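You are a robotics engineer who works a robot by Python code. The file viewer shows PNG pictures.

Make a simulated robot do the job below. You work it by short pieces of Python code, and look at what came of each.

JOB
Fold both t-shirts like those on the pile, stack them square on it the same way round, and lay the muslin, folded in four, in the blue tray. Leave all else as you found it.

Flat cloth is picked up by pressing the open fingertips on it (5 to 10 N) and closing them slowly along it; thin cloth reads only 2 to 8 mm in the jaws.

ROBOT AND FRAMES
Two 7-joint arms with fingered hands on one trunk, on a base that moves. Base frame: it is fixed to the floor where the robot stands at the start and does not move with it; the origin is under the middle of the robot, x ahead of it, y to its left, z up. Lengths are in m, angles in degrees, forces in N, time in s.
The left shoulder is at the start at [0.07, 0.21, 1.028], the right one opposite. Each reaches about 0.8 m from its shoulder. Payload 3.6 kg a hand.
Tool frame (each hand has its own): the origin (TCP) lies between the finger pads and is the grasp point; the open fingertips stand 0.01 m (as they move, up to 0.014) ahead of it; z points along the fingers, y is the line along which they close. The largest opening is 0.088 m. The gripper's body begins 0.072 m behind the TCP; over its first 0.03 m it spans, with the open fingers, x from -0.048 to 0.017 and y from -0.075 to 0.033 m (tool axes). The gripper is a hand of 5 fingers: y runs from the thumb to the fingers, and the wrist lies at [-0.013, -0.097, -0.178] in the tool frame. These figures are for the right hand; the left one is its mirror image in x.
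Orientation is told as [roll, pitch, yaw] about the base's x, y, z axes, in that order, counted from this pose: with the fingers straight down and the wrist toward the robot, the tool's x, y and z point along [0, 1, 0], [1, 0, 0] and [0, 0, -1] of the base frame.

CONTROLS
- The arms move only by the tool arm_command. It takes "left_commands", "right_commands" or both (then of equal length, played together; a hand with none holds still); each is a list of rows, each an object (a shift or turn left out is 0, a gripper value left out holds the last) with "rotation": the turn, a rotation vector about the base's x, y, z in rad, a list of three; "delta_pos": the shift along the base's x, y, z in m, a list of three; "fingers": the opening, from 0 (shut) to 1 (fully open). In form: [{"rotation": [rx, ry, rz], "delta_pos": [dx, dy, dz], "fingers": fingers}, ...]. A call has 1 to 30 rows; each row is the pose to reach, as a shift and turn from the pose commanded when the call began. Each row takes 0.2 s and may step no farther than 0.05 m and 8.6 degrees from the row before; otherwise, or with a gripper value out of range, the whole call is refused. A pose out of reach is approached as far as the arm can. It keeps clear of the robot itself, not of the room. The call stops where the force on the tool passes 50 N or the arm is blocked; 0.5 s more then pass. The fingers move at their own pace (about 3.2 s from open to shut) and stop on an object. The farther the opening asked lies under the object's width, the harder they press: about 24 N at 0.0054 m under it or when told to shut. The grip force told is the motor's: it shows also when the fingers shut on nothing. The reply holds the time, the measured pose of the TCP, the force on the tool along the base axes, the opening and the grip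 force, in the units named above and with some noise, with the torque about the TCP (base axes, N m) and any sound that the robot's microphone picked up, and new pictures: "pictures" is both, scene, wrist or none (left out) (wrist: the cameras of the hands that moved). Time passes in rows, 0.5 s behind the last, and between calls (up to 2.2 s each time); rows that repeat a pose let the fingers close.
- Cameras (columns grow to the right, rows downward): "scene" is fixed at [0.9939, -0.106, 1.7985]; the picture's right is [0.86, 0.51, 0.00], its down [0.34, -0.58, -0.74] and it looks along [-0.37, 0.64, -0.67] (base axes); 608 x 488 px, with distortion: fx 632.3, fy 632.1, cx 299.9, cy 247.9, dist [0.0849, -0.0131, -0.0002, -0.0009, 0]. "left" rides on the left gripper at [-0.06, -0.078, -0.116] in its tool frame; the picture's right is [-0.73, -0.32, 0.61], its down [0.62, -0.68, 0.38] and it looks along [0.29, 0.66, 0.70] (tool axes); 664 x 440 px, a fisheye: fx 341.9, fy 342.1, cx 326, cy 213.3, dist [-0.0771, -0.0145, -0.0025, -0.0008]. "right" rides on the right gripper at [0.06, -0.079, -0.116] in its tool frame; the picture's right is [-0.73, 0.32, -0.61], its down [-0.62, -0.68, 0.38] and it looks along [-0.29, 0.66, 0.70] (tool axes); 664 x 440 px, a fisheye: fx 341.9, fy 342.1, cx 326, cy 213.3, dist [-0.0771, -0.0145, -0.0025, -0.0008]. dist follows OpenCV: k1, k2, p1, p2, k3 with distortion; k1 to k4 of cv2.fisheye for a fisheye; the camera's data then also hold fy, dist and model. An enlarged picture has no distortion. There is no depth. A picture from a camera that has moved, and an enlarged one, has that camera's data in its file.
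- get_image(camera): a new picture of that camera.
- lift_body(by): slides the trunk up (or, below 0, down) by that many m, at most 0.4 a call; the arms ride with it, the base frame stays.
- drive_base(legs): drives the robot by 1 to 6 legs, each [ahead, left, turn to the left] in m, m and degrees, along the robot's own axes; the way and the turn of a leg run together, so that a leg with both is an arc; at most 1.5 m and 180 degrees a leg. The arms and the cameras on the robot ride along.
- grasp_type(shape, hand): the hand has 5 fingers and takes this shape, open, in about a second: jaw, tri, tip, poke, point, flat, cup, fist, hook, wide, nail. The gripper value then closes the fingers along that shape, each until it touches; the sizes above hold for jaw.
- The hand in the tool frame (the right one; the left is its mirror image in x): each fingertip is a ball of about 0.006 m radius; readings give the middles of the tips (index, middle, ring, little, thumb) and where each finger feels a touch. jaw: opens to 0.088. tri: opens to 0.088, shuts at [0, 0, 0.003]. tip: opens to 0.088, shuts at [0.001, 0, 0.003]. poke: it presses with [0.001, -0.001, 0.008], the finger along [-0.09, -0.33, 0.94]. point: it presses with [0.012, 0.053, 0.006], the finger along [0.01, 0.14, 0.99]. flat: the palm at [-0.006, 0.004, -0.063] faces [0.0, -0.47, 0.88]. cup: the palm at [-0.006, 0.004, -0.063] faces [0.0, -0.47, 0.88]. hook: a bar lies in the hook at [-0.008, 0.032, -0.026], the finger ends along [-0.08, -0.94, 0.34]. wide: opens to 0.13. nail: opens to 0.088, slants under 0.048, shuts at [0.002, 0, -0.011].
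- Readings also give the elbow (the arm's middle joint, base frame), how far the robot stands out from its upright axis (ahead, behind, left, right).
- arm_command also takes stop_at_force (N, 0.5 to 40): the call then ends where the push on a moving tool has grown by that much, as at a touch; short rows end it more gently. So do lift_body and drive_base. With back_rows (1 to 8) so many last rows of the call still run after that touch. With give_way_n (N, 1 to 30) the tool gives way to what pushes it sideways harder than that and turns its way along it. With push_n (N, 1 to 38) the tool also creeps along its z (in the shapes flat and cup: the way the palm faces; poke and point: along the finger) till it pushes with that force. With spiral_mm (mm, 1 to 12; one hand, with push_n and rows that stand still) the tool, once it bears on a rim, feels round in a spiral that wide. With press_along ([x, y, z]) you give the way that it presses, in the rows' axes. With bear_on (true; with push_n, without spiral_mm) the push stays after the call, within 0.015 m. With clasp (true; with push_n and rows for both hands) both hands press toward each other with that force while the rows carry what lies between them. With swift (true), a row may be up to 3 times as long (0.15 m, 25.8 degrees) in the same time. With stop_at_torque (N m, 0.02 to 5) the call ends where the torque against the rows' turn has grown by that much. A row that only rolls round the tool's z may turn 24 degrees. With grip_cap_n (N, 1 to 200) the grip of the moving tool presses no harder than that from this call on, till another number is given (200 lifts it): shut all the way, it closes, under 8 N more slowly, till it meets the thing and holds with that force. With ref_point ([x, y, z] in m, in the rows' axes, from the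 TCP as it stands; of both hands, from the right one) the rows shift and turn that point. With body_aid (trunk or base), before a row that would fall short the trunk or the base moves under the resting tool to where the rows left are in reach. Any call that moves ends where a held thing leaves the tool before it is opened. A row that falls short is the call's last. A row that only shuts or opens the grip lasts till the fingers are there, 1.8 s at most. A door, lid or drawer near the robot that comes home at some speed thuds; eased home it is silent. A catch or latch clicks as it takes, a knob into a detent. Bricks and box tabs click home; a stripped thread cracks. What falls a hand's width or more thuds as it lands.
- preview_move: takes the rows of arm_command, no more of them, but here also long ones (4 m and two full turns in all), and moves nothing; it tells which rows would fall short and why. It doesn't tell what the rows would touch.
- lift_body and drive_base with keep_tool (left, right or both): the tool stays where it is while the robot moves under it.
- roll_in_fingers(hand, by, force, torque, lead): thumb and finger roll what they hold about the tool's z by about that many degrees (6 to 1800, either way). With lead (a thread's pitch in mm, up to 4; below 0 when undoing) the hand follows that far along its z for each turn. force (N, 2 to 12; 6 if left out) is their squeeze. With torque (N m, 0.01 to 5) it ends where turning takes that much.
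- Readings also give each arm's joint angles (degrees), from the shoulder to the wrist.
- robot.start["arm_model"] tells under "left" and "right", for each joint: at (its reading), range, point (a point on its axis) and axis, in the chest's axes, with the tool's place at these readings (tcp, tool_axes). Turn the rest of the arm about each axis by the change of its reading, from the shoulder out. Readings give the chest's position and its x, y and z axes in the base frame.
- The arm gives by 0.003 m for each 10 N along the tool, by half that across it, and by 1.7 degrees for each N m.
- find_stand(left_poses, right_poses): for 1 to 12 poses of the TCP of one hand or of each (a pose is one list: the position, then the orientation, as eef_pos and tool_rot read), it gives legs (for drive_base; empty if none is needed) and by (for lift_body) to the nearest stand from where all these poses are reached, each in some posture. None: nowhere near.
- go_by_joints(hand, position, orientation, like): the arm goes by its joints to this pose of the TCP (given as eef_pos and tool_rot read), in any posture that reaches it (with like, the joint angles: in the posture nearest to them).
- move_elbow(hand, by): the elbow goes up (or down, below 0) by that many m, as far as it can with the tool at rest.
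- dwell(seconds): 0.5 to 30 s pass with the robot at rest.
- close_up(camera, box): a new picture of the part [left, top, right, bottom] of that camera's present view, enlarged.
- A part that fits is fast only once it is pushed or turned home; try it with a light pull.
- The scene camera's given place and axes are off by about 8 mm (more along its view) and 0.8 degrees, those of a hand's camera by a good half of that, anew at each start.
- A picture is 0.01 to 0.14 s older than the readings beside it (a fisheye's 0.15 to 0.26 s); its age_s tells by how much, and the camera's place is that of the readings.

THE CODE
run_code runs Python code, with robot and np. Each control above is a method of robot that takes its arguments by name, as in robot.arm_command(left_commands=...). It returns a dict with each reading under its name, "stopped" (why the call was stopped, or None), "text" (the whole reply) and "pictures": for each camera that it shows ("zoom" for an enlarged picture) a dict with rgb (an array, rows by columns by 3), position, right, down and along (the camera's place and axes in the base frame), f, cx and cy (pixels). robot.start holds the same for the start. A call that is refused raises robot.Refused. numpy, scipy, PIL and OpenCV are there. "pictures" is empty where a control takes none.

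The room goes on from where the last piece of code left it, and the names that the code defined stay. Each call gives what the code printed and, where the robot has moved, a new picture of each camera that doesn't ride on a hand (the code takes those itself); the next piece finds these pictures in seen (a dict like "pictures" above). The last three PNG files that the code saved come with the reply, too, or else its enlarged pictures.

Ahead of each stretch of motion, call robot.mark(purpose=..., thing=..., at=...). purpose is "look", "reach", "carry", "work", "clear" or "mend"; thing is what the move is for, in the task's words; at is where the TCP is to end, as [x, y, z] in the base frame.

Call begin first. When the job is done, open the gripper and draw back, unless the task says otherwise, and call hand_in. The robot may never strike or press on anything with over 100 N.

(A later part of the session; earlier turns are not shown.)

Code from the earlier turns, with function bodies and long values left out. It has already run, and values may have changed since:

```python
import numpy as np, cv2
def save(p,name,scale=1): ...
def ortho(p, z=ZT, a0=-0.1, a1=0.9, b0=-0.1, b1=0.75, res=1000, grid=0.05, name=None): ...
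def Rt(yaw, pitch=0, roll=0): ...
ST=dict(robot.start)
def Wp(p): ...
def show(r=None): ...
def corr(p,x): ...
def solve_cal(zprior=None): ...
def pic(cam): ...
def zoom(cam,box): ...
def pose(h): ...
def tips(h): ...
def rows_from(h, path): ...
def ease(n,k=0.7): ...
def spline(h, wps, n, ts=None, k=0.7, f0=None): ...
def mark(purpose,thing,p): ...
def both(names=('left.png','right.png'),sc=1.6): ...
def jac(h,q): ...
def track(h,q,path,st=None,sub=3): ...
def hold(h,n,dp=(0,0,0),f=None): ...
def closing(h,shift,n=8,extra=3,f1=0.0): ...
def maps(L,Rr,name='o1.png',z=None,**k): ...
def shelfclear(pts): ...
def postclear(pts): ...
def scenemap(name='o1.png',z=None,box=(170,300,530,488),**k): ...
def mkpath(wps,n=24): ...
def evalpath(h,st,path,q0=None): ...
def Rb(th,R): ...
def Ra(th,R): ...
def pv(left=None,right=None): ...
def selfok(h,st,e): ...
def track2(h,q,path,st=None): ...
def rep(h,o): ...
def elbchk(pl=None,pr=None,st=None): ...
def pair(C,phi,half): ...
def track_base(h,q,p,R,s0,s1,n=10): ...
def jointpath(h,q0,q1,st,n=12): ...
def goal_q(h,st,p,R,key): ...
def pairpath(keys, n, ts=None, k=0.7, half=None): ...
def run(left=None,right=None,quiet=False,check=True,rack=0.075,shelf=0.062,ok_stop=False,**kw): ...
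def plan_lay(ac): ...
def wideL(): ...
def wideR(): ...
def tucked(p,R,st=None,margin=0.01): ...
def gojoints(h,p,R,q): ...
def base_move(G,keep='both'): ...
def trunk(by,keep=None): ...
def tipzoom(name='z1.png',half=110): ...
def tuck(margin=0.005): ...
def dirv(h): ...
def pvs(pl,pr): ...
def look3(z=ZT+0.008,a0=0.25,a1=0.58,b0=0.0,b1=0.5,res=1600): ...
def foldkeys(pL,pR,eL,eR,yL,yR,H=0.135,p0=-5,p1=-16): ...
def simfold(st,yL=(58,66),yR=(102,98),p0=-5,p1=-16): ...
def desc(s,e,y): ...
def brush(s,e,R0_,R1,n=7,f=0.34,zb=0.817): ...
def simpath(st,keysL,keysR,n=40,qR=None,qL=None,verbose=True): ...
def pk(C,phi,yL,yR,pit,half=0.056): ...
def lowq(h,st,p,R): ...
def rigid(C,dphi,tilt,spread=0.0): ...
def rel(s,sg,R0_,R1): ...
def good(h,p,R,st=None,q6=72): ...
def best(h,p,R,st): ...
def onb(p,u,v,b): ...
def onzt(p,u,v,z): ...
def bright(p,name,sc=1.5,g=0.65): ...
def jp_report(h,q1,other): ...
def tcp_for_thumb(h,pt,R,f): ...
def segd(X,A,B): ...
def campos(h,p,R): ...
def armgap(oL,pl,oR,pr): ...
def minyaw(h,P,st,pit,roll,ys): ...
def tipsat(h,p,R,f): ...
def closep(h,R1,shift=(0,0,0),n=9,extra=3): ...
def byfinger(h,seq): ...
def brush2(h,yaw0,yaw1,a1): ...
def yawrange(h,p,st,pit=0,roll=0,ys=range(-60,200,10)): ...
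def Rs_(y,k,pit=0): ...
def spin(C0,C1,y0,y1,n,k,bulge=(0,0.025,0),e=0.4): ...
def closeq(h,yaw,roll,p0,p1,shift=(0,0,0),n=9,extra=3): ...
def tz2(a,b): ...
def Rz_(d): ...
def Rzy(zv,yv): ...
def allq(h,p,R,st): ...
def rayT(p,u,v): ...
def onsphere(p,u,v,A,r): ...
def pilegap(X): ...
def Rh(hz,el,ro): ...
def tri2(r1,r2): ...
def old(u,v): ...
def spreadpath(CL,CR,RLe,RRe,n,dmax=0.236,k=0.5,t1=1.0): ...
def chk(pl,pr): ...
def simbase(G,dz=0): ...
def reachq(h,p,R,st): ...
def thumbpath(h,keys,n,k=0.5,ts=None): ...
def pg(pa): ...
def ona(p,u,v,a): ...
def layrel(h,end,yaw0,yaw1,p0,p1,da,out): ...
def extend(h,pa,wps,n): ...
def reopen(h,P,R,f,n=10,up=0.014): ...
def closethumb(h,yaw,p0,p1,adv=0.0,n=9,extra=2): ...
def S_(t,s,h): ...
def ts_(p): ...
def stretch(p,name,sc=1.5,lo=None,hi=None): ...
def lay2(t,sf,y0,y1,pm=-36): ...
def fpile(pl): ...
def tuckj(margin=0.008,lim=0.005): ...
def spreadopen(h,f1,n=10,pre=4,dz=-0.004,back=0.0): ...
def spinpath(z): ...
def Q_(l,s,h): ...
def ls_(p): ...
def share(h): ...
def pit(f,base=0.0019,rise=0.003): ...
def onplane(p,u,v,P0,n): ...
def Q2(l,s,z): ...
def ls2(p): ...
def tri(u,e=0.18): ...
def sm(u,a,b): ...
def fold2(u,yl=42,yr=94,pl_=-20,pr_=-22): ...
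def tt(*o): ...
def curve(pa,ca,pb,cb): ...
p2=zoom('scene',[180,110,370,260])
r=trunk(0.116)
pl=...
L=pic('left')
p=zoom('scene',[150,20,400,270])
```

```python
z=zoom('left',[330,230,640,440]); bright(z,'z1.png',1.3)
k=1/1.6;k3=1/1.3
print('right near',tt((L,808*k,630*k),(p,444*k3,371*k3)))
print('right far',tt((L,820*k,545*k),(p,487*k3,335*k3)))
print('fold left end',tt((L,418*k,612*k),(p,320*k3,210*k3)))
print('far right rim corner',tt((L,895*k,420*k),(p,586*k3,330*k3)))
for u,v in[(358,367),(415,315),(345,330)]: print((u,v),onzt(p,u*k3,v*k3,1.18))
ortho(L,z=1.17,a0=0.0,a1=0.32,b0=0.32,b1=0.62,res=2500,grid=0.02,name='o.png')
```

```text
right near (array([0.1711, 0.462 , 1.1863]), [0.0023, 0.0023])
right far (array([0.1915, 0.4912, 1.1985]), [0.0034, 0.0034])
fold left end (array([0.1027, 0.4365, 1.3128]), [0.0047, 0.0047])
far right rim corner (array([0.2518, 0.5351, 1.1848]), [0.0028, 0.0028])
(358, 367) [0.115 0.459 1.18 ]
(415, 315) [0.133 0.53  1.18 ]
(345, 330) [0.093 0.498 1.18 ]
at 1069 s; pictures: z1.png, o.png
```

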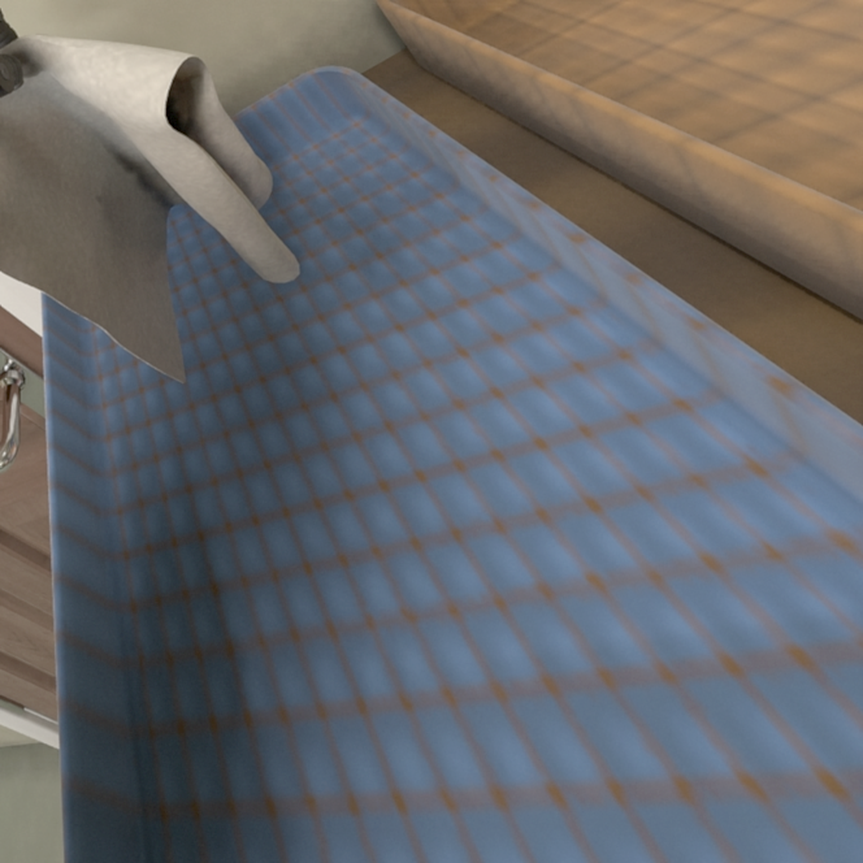

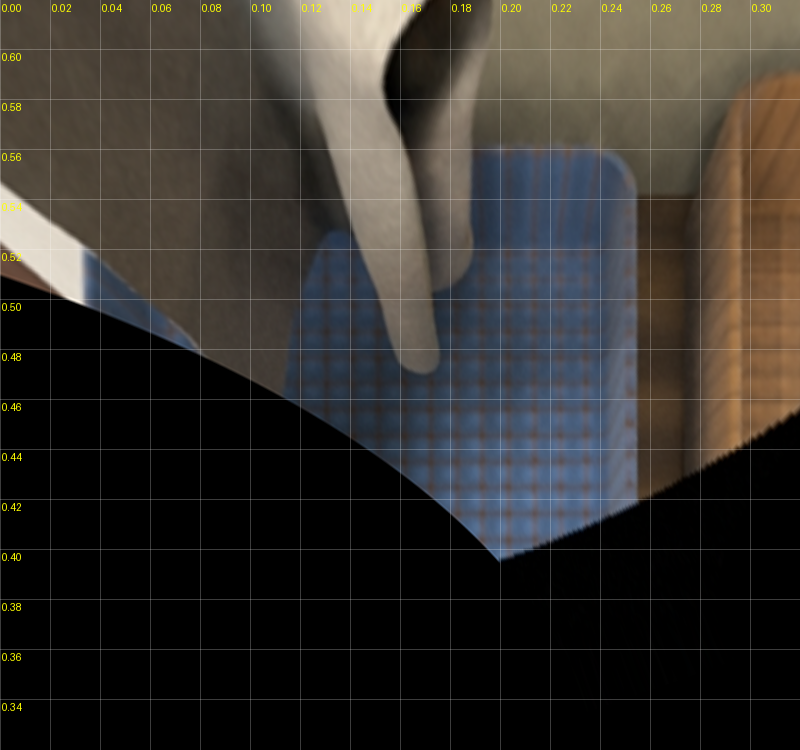

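```python
wp=[((0.160,0.375,1.332),84,-46),((0.172,0.295,1.318),78,-54),((0.168,0.280,1.262),78,-49),((0.152,0.305,1.222),85,-45),((0.146,0.36,1.213),90,-39)]
pl=spline('left',[(np.array(a),Rt(y,pi),None) for a,y,pi in wp],26)
chk(pl,None)
o=track2('left',ST['left_joint angles'],pl); q=o[-1][0]
wp2=[((0.145,0.42,1.204),90,-31),((0.145,0.48,1.182),90,-25),((0.145,0.525,1.149),90,-20)]
o2=track2('left',q,[(np.array(a),Rt(y,pi),None) for a,y,pi in wp2]); rep('left',o2)
for x in o[::3]+o2: print(np.round(x[0]).astype(int),np.round(x[1][3],2),np.round(x[1][5],3),round(shelfclear(x[1]),3))
```

```text
every row is in reach
  left shelf 0.144 rack 0.485 q6 -72 q4 90..138 flags [] end [ 39  35 -51 117 -11 -72  63] [-0.11  0.03  1.2 ]
  left shelf 0.073 rack 0.496 q6 -68 q4 58..101 flags [] end [ 61  15 -52  58  15 -51  44] [-0.01  0.12  1.27]
[ 64  25 -48  90  12 -69  47] [-0.06  0.11  1.29] [0.133 0.297 1.418] 0.217
[ 61  28 -47  98   9 -70  50] [-0.07  0.1   1.28] [0.131 0.266 1.413] 0.218
[ 57  32 -47 110   5 -71  53] [-0.09  0.08  1.26] [0.129 0.221 1.4  ] 0.217
[ 50  36 -47 123  -2 -71  57] [-0.11  0.06  1.25] [0.126 0.167 1.381] 0.224
[ 42  40 -49 135 -11 -70  61] [-0.13  0.03  1.23] [0.121 0.109 1.352] 0.241
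[ 35  43 -51 137 -16 -68  64] [-0.14  0.    1.21] [0.116 0.089 1.313] 0.229
[ 32  42 -52 132 -20 -69  66] [-0.14 -0.01  1.2 ] [0.12  0.103 1.282] 0.199
[ 35  38 -51 125 -16 -71  65] [-0.12  0.01  1.2 ] [0.127 0.135 1.282] 0.17
[ 39  35 -51 119 -12 -72  63] [-0.11  0.03  1.2 ] [0.132 0.166 1.289] 0.148
[ 48  30 -50 101   1 -68  56] [-0.08  0.06  1.23] [0.133 0.245 1.307] 0.112
[ 55  23 -51  81   9 -60  50] [-0.05  0.09  1.25] [0.132 0.317 1.302] 0.096
[ 61  15 -52  58  15 -51  44] [-0.01  0.12  1.27] [0.132 0.373 1.283] 0.073
at 1069 s; pictures: scene
```

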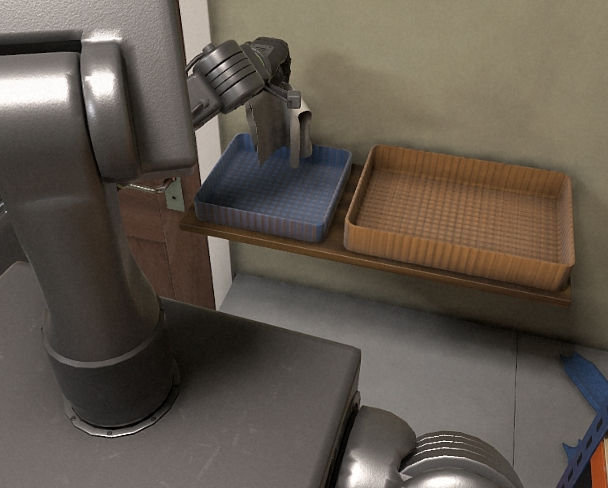

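```python
mark('carry','muslin',np.array([0.145,0.525,1.149]))
run(left=pl,ok_stop=True)
L=pic('left'); save(L,'left.png',1.6)
p=zoom('scene',[150,90,370,310]); save(p,'z3.png',1.3)
```

```text
stopped: None t 1075.0
left [0.1458 0.3603 1.2131] [ -0.3 -38.9  90.3] F [-1.3  1.7 -2. ] w 0.0037 g 12.0 elb [-0.11  0.03  1.2 ] q [ 40  35 -51 118 -11 -72  63]
right [0.5109 0.0562 0.9764] [  0.  -25.1  64.3] F [ 0.8 -1.8 -0.3] w 0.0253 g 0.0 elb [ 0.51 -0.38  1.17] q [-46  12 -10 129 -55 -41  69]
stand [ 0.248 -0.235 87.8    1.396] out [0.61, 0.27, 0.44, 0.33]
at 1075 s; pictures: scene, left.png, z3.png
```

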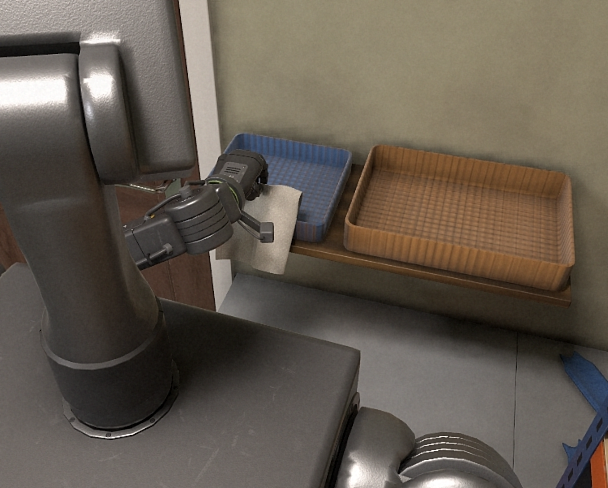

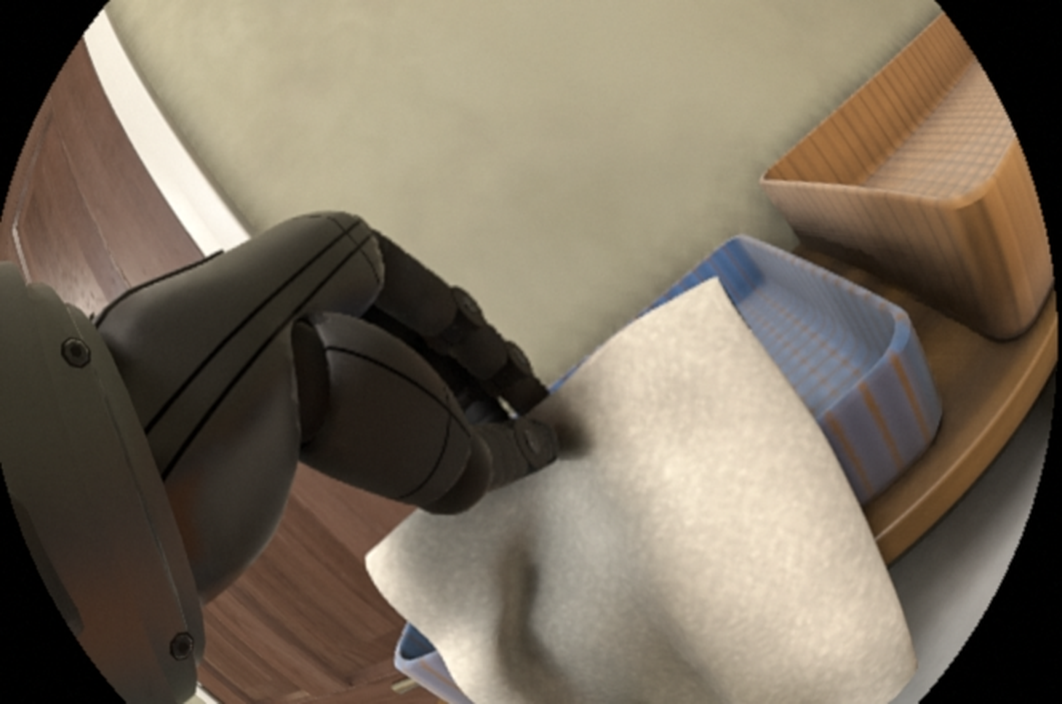

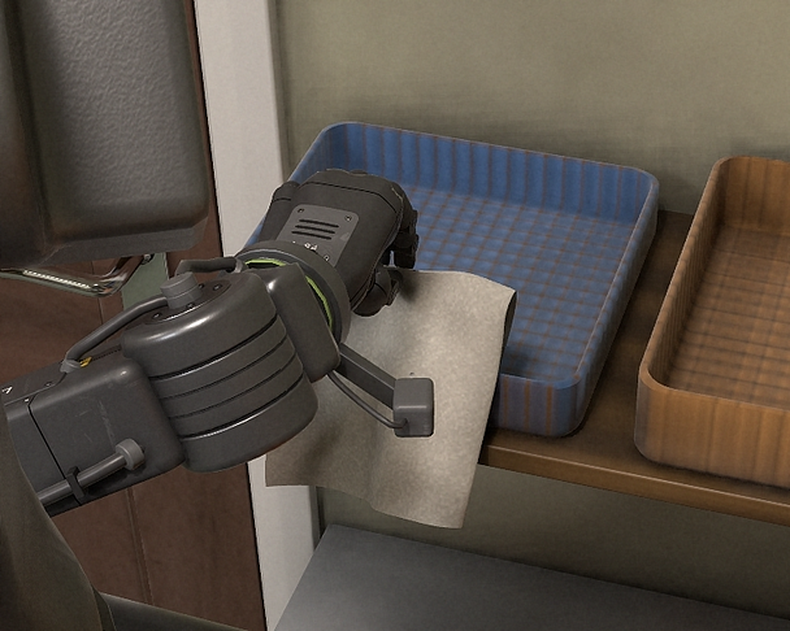

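```python
wp2=[((0.145,0.42,1.203),90,-31),((0.145,0.48,1.182),90,-24),((0.145,0.522,1.158),90,-18)]
pl=spline('left',[(np.array(a),Rt(y,pi),None) for a,y,pi in wp2],16)
chk(pl,None)
run(left=pl,ok_stop=True,stop_at_force=6)
L=pic('left'); save(L,'left.png',1.6)
p=zoom('scene',[170,80,370,280]); save(p,'z3.png',1.3)
```

```text
every row is in reach
  left shelf 0.086 rack 0.486 q6 -72 q4 58..116 flags [] end [ 62  15 -52  58  18 -53  42] [-0.01  0.12  1.27]
stopped: None t 1082.8
left [0.1455 0.5221 1.1586] [  0.3 -18.2  89.8] F [-0.8  0.7 -0.7] w 0.0037 g 11.9 elb [-0.01  0.12  1.27] q [ 62  15 -51  59  17 -54  42]
right [0.5111 0.0562 0.9764] [  0.  -25.1  64.2] F [ 0.8 -1.8 -0.5] w 0.0253 g 0.0 elb [ 0.51 -0.38  1.17] q [-46  12 -10 129 -55 -41  69]
stand [ 0.248 -0.235 87.8    1.396] out [0.79, 0.27, 0.35, 0.33]
at 1083 s; pictures: scene, left.png, z3.png
```

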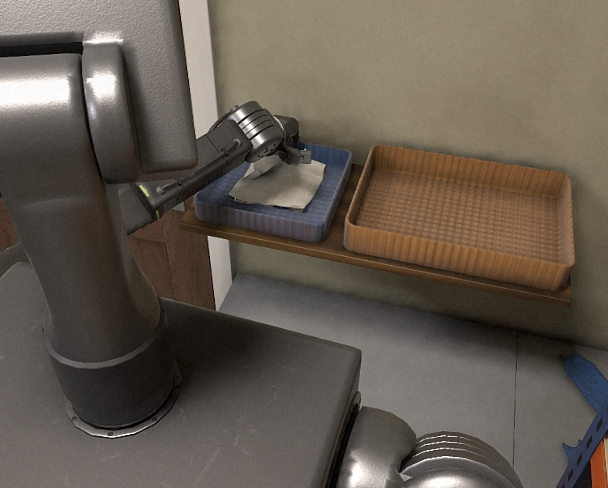

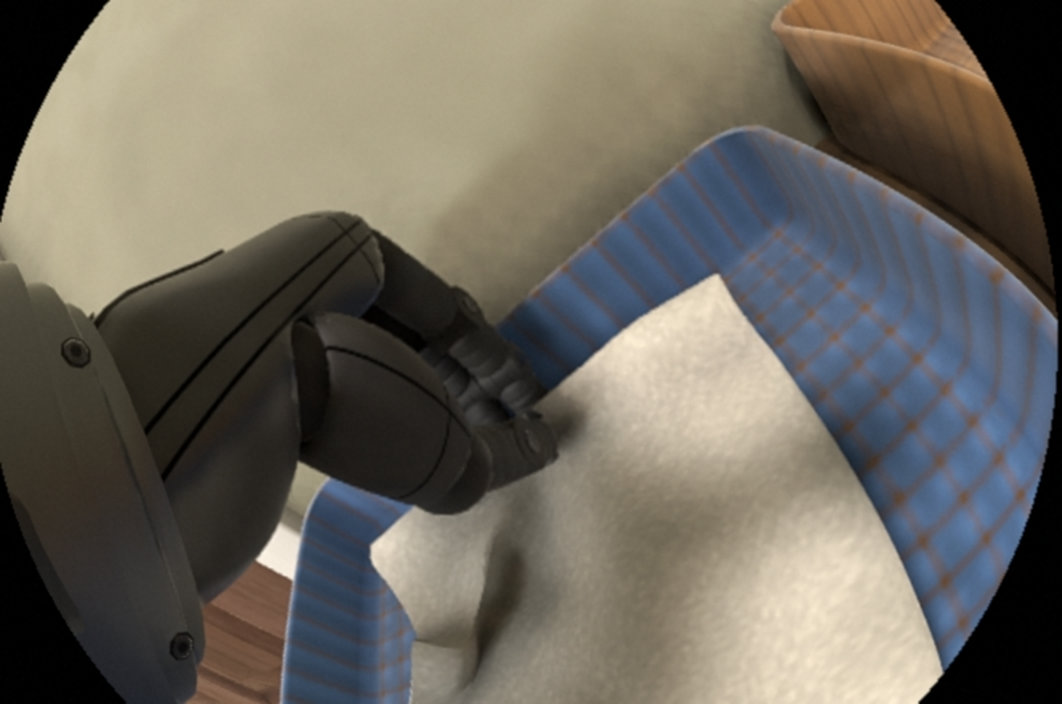

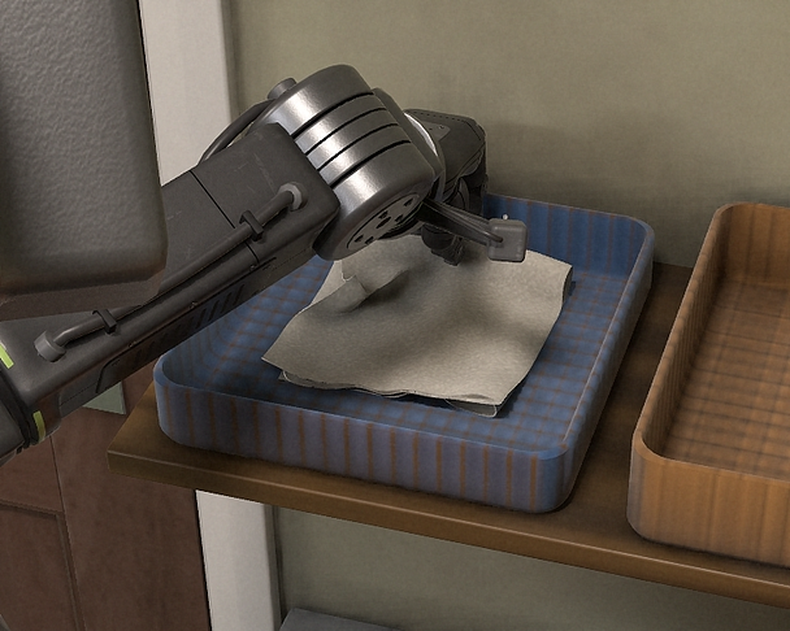

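```python
p=zoom('scene',[222,140,332,220]); bright(p,'z3.png',1.5,0.8)
ortho(p,z=1.143,a0=0.02,a1=0.28,b0=0.33,b1=0.58,res=3000,grid=0.02,name='o.png')
z=zoom('left',[190,280,380,440]); bright(z,'z1.png',1.2,0.8)
```

```text
at 1083 s; pictures: z3.png, o.png, z1.png
```

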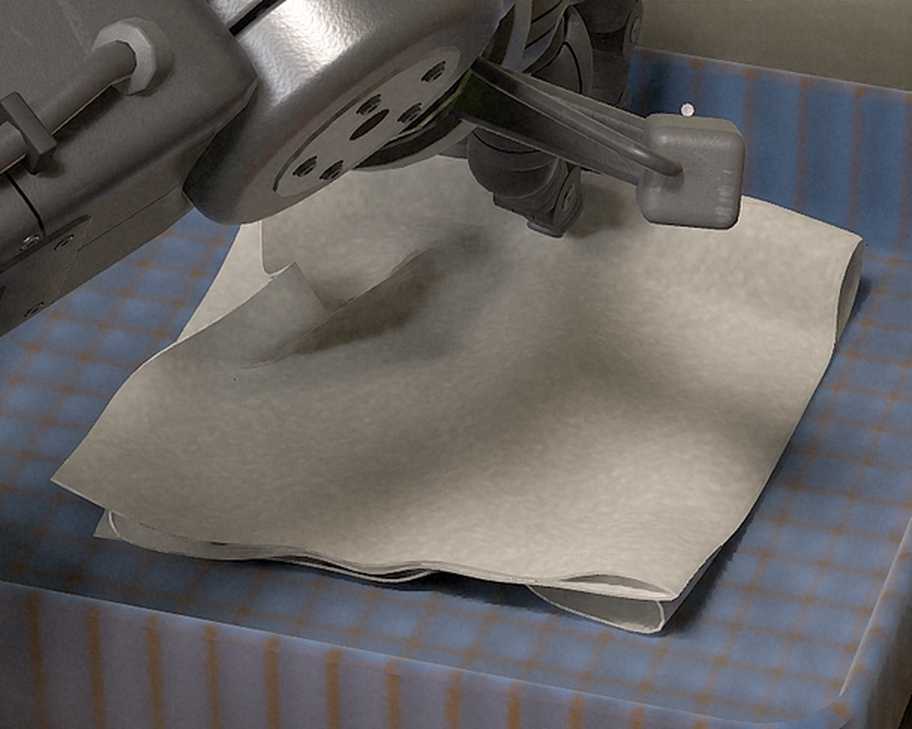

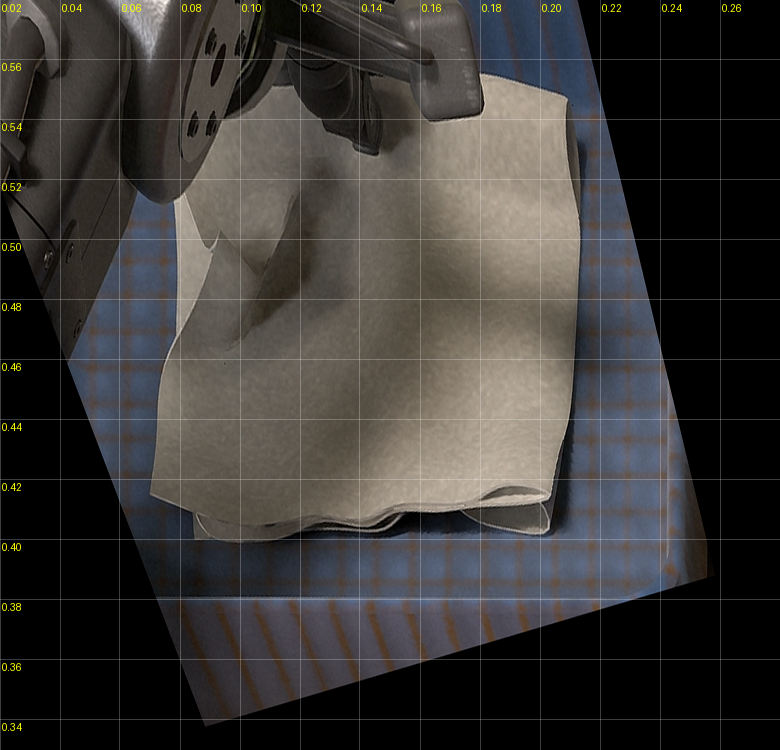

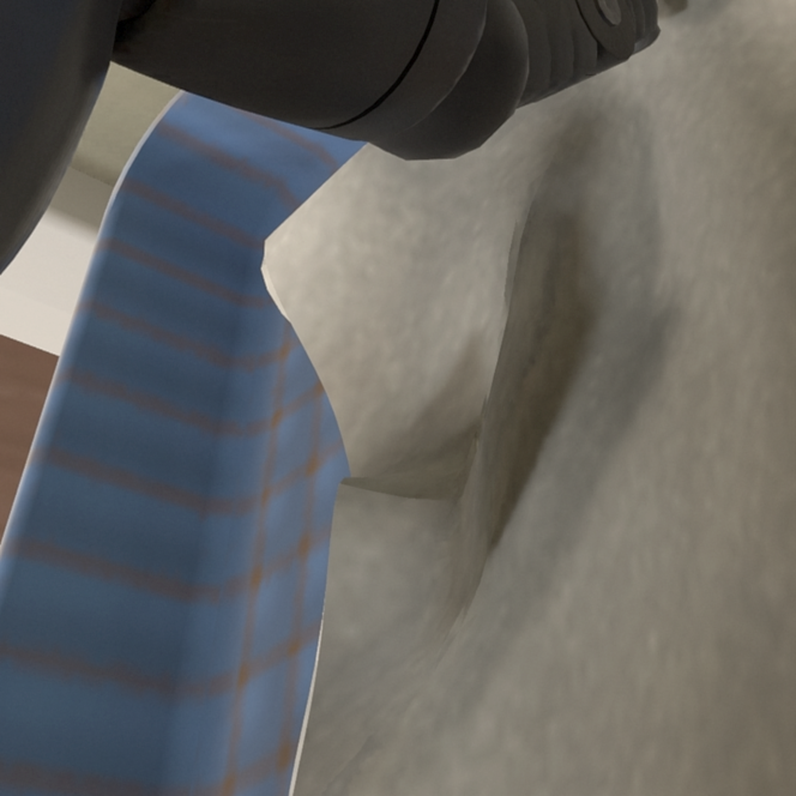

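```python
pl=spline('left',[(np.array([0.1455,0.5255,1.149]),Rt(90,-20),0.0),(np.array([0.1455,0.528,1.150]),Rt(90,-21),0.2)],9,ts=[0.4,1.0],k=0.2)
chk(pl,None)
mark('clear','muslin',pl[-1][0])
run(left=pl,ok_stop=True,stop_at_force=5)
L=pic('left'); save(L,'left.png',1.6)
p=zoom('scene',[222,130,342,220]); bright(p,'z3.png',1.5,0.8)
```

```text
every row is in reach
  left shelf 0.072 rack 0.536 q6 -53 q4 57..58 flags [] end [ 61  15 -51  57  13 -50  44] [-0.    0.12  1.26]
stopped: stopped in row 9 (left hand): the force on the tool changed by as much as was asked; the commanded pose now lies on the row's line, as far along as the tool got t 1085.3
left [0.1455 0.5269 1.1528] [ -0.1 -20.8  90. ] F [-0.9  2.4  4.1] w 0.0196 g 0.1 elb [-0.01  0.11  1.26] q [ 61  15 -51  58  14 -51  44]
right [0.5112 0.0559 0.9765] [  0.  -25.1  64.2] F [ 0.7 -2.  -0.4] w 0.0253 g 0.0 elb [ 0.51 -0.38  1.17] q [-46  12 -10 129 -55 -41  69]
stand [ 0.248 -0.235 87.8    1.396] out [0.8, 0.27, 0.35, 0.33]
at 1085 s; pictures: scene, left.png, z3.png
```

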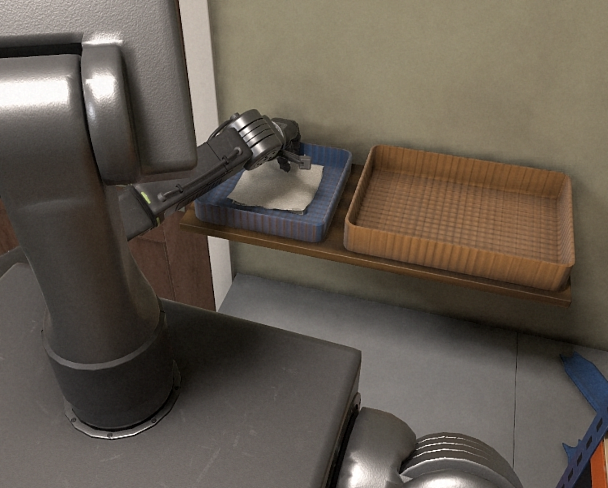

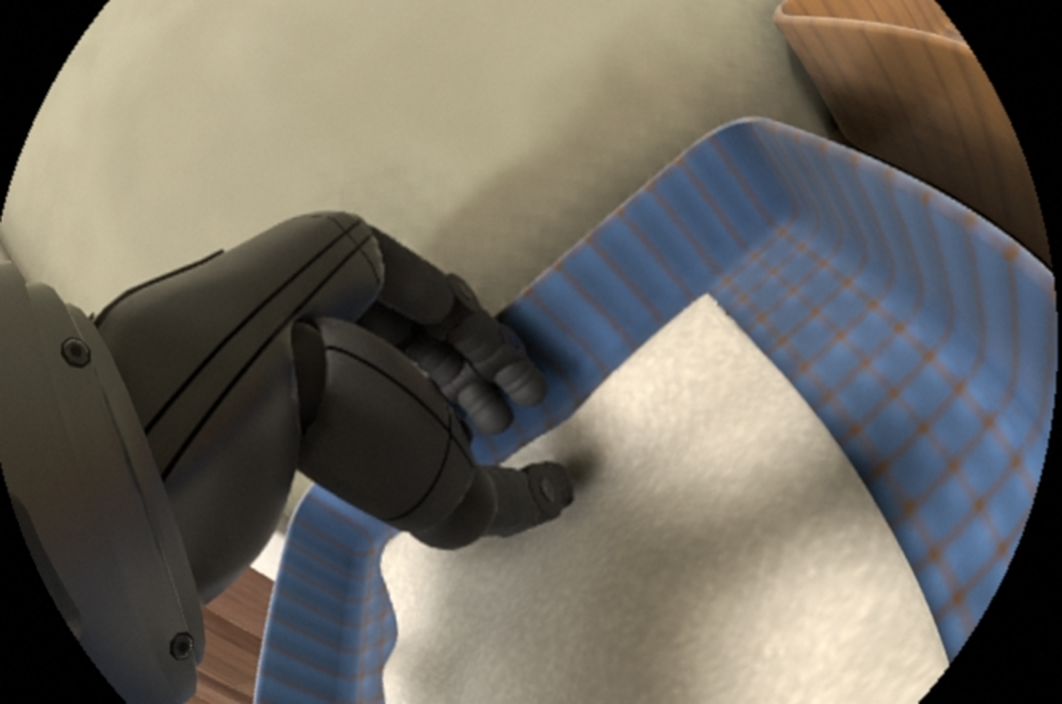

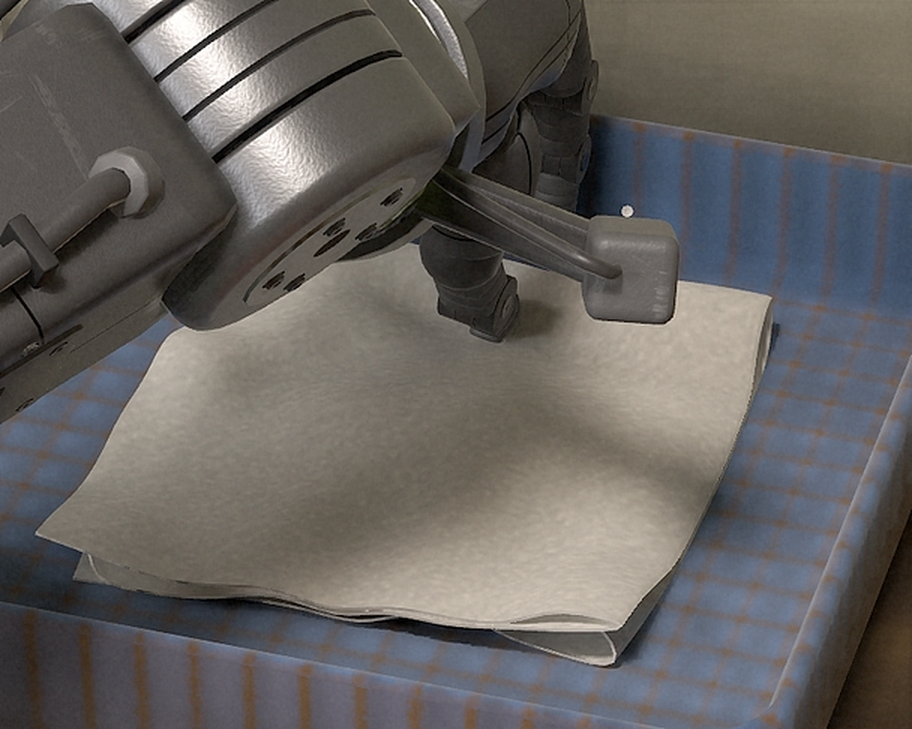

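```python
print([l for l in ST['text'].split('\n') if 'touch' in l][:3] if 'text' in ST else '')
pl=spline('left',[(np.array([0.1455,0.521,1.175]),Rt(90,-23),None),(np.array([0.148,0.495,1.235]),Rt(89,-28),None)],9)
chk(pl,None)
mark('clear','muslin',np.array([0.20,0.22,1.15]))
run(left=pl)
L=pic('left'); save(L,'left.png',1.6)
p=zoom('scene',[190,120,360,250]); bright(p,'z3.png',1.5,0.8)
ortho(p,z=1.143,a0=0.02,a1=0.28,b0=0.33,b1=0.60,res=3000,grid=0.02,name='o.png')
```

```text
[]
every row is in reach
  left shelf 0.079 rack 0.518 q6 -61 q4 59..80 flags [] end [ 59  22 -49  80  11 -61  47] [-0.04  0.11  1.26]
stopped: None t 1087.8
left [0.1471 0.4958 1.2326] [  0.2 -28.1  89. ] F [-1.5  2.2 -1.4] w 0.0167 g 0.1 elb [-0.04  0.1   1.26] q [ 59  22 -48  80  10 -61  46]
right [0.511  0.0561 0.9765] [  0.  -25.1  64.3] F [-0.1 -1.7 -0.1] w 0.0253 g 0.0 elb [ 0.51 -0.38  1.17] q [-46  12 -10 129 -55 -41  69]
stand [ 0.248 -0.235 87.8    1.396] out [0.76, 0.27, 0.38, 0.33]
at 1088 s; pictures: scene, left.png, z3.png, o.png
```

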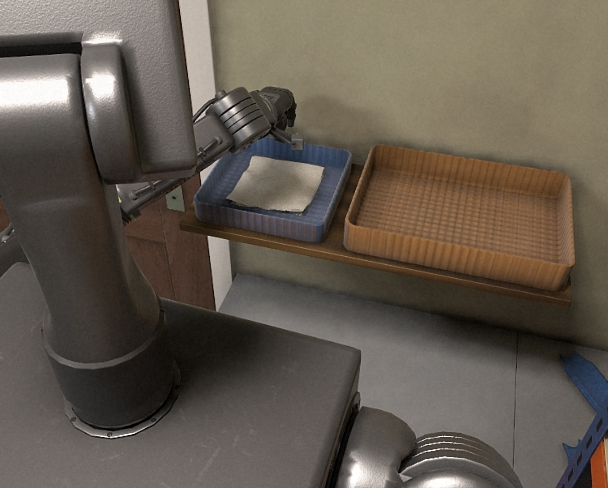

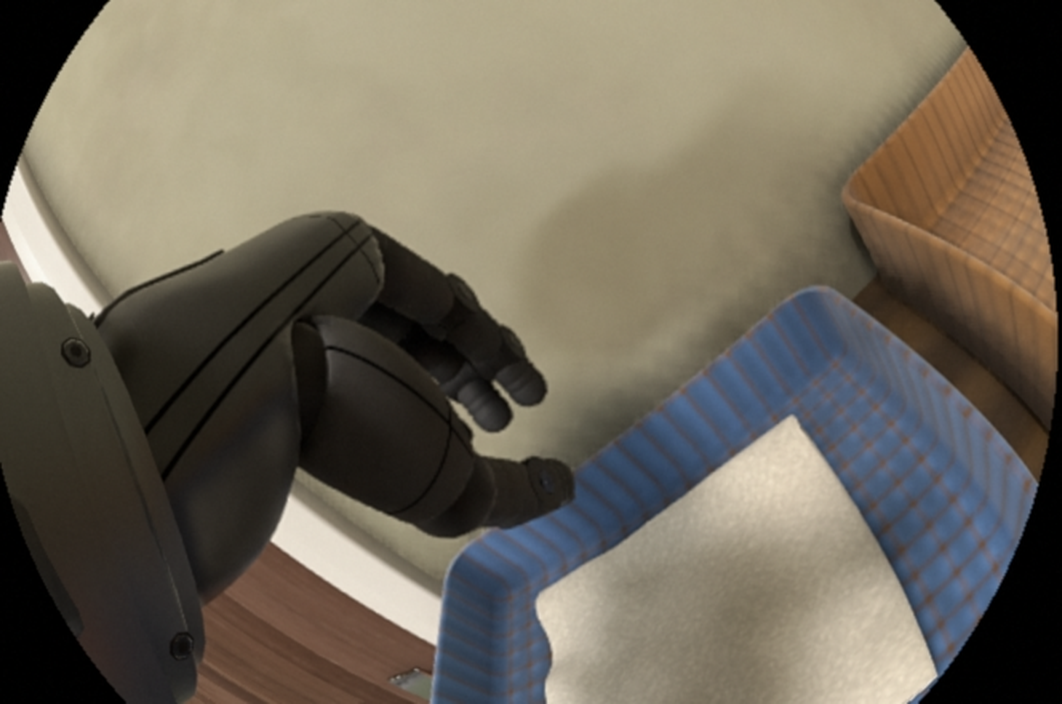

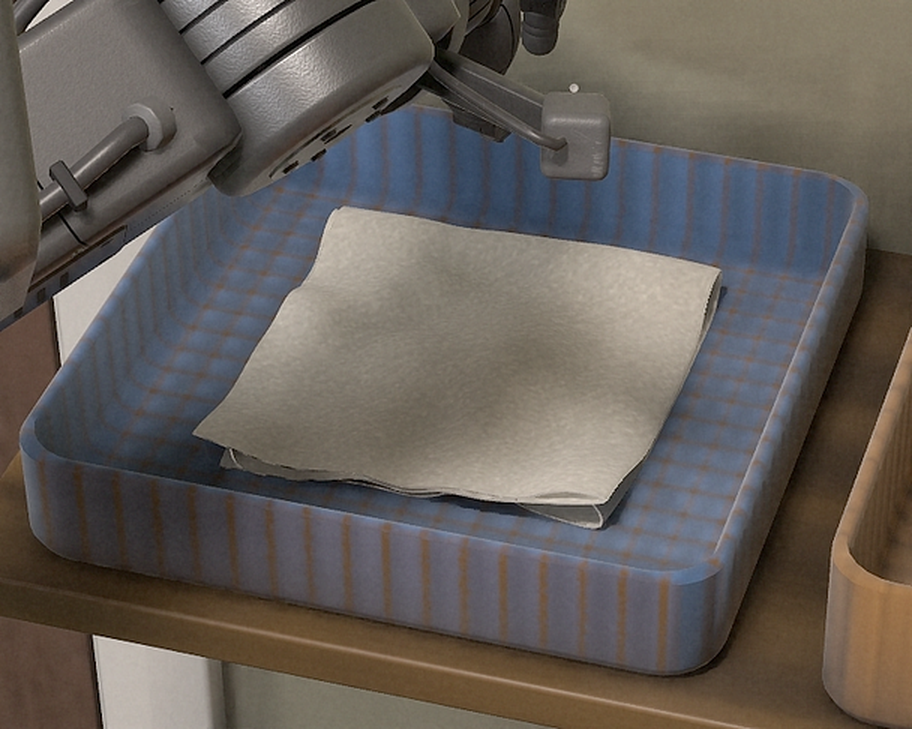

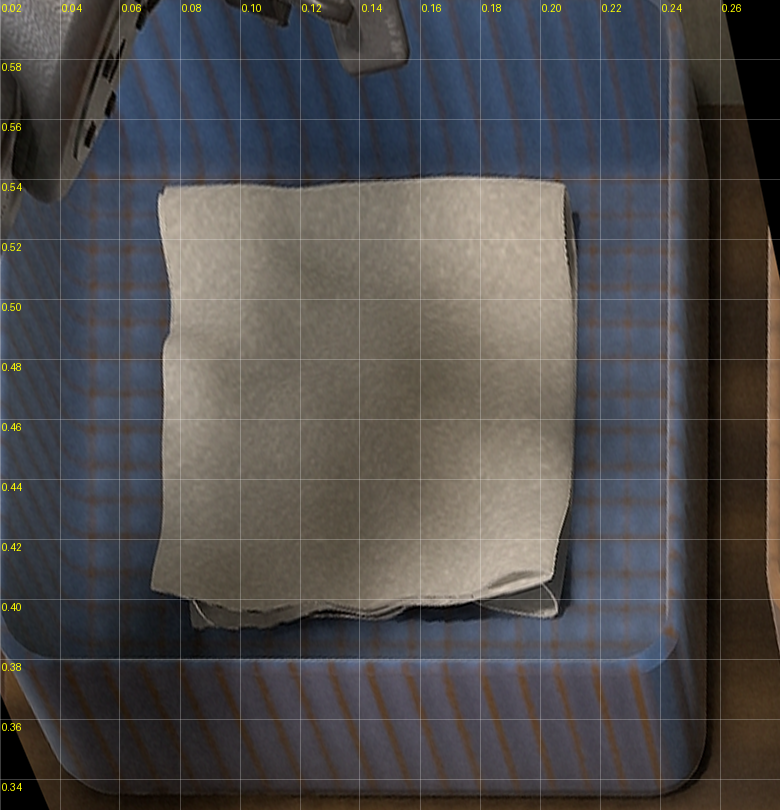

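```python
pl=spline('left',[(np.array([0.16,0.40,1.245]),Rt(86,-37),0.5),(np.array([0.185,0.30,1.24]),Rt(80,-45),0.8)],11)
chk(pl,None)
run(left=pl)
L=pic('left'); save(L,'left.png',1.6)
p=zoom('scene',[218,175,318,225]); bright(p,'z3.png',1.5,0.8)
Rr=pic('right'); save(Rr,'right.png',1.6)
```

```text
every row is in reach
  left shelf 0.140 rack 0.470 q6 -70 q4 83..131 flags [] end [ 34  36 -51 131 -15 -70  60] [-0.11  0.01  1.19]
stopped: None t 1090.5
left [0.185  0.2999 1.2407] [ -0.2 -45.1  79.9] F [-1.4  2.5 -2.3] w 0.0741 g 0.0 elb [-0.12  0.01  1.19] q [ 35  36 -51 131 -15 -70  60]
right [0.5108 0.0558 0.9766] [  0.  -25.2  64.3] F [-0.2 -1.4 -0.3] w 0.0253 g 0.1 elb [ 0.51 -0.38  1.17] q [-46  12 -10 129 -55 -42  69]
stand [ 0.248 -0.235 87.8    1.396] out [0.58, 0.27, 0.45, 0.33]
at 1090 s; pictures: scene, left.png, z3.png, right.png
```

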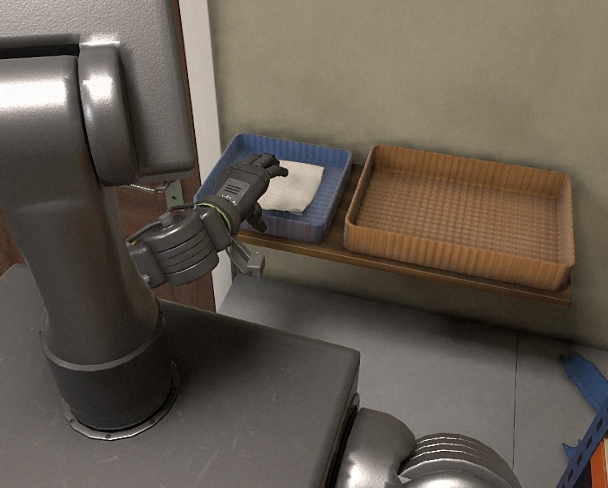

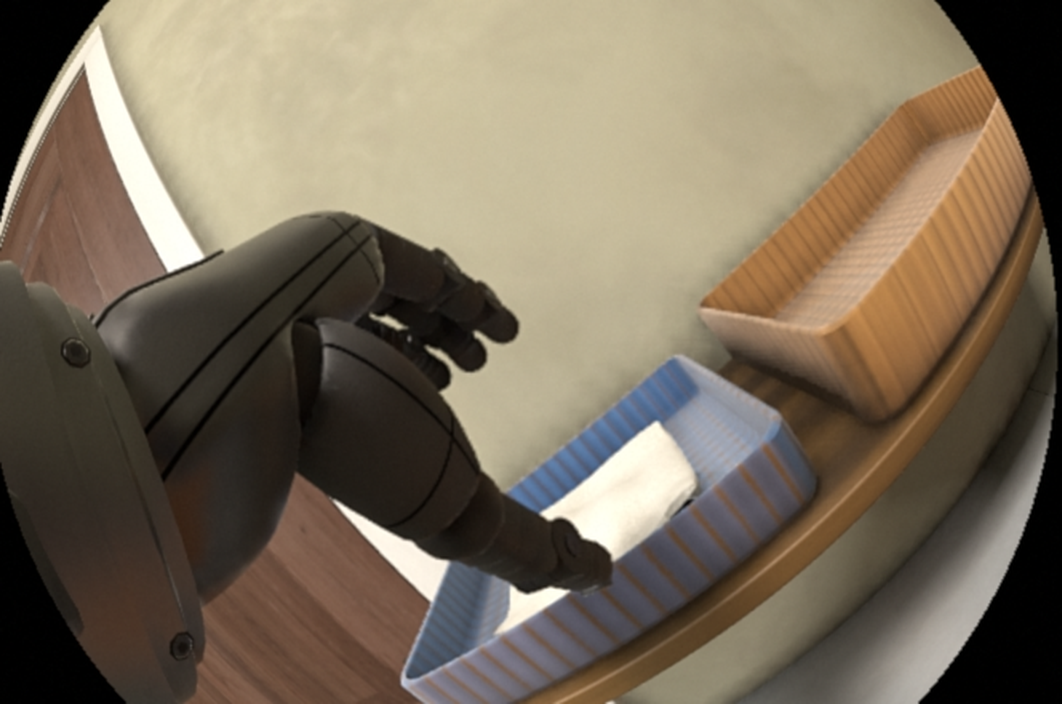

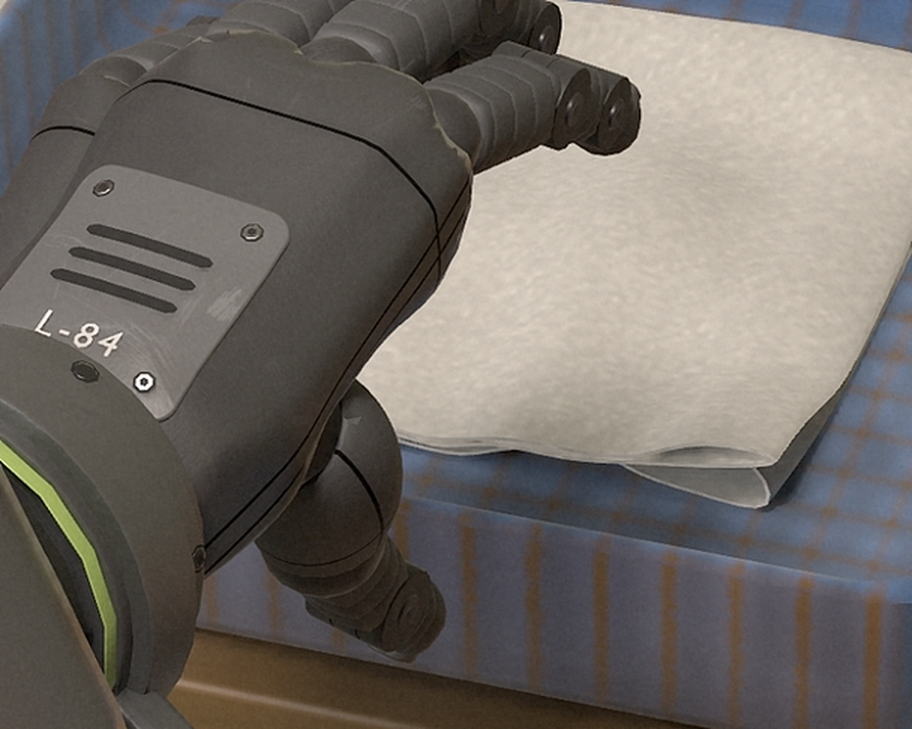

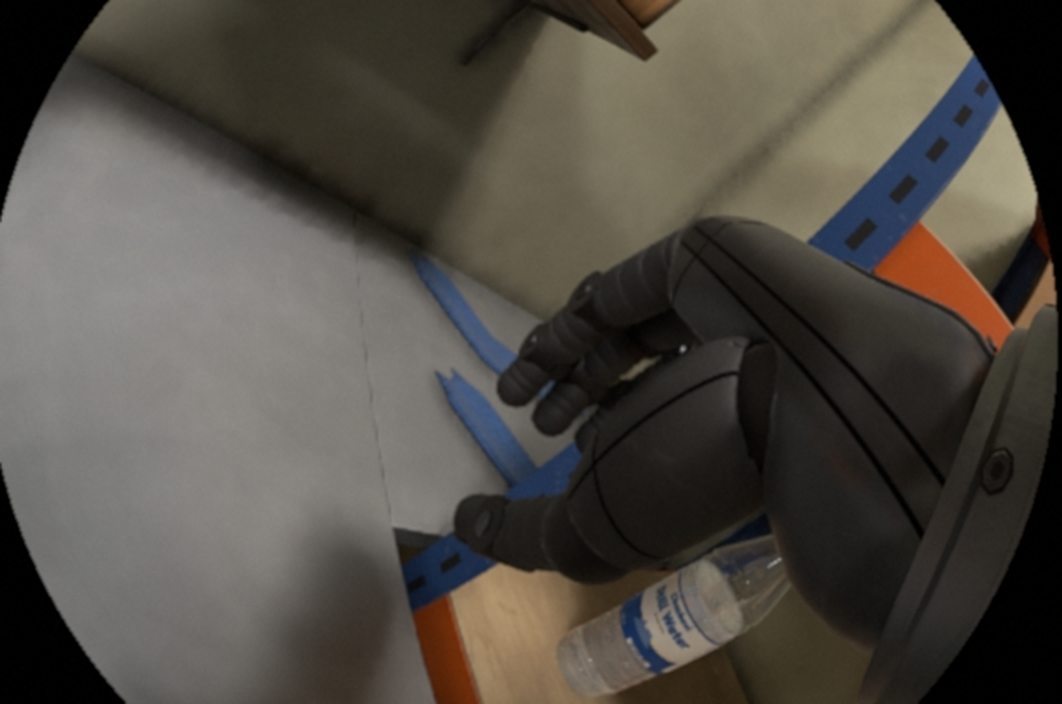

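```python
pl=spline('left',[(np.array([0.22,0.24,1.195]),Rt(77,-46),0.8),(np.array([0.255,0.145,1.08]),Rt(78,-37),0.8),(np.array([0.265,0.085,1.005]),Rt(82,-29),0.8)],16)
pr=spline('right',[(pose('right')[0],pose('right')[1],0.8)],16)
chk(pl,pr); print(pg(pl),fpile(pl))
```

```text
every row is in reach
  left shelf 0.204 rack 0.383 q6 -77 q4 121..135 flags [] end [  2  24 -76 121 -55 -77  76] [-0.06 -0.14  1.11]
  right shelf 0.386 rack 0.104 q6 -41 q4 129..129 flags [] end [-46  12 -10 129 -55 -41  69] [ 0.51 -0.37  1.17]
armgap [0.155 0.162 0.223 0.101]
0.1413093780842017 0.275
at 1090 s; pictures: scene
```

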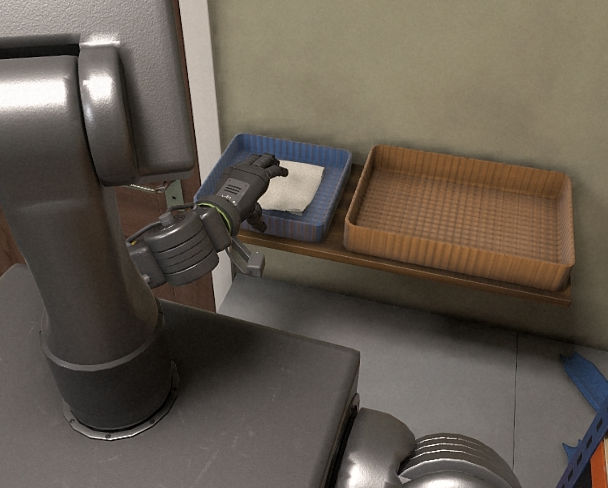

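```python
pl=spline('left',[(np.array([0.22,0.24,1.195]),Rt(77,-46),0.8),(np.array([0.255,0.145,1.08]),Rt(77,-38),0.8),(np.array([0.27,0.085,1.0]),Rt(79,-30),0.8)],16)
chk(pl,pr)
mark('clear','muslin',pl[-1][0])
run(left=pl,right=pr,rack=0.09)
L=pic('left'); save(L,'left.png',1.6)
p=zoom('scene',[200,135,345,235]); bright(p,'z3.png',1.5,0.8)
z=zoom('left',[130,280,430,440]); bright(z,'z1.png',1.4,0.7)
```

```text
every row is in reach
  left shelf 0.204 rack 0.385 q6 -73 q4 120..135 flags [] end [  3  25 -76 120 -56 -73  77] [-0.06 -0.14  1.11]
  right shelf 0.386 rack 0.104 q6 -41 q4 129..129 flags [] end [-46  12 -10 129 -55 -41  69] [ 0.51 -0.37  1.17]
armgap [0.158 0.161 0.225 0.103]
stopped: None t 1094.7
left [0.27   0.0847 0.9996] [  0.1 -29.9  79.2] F [-1.1  2.2 -1.8] w 0.0741 g 0.0 elb [-0.05 -0.17  1.1 ] q [ -5  23 -69 119 -58 -68  72]
right [0.5111 0.0551 0.9767] [  0.  -25.2  64.2] F [-0.3 -1.7 -0.5] w 0.0724 g 0.1 elb [ 0.51 -0.38  1.17] q [-46  12 -10 129 -55 -41  69]
stand [ 0.248 -0.235 87.8    1.396] out [0.37, 0.27, 0.37, 0.33]
at 1095 s; pictures: scene, left.png, z3.png, z1.png
```

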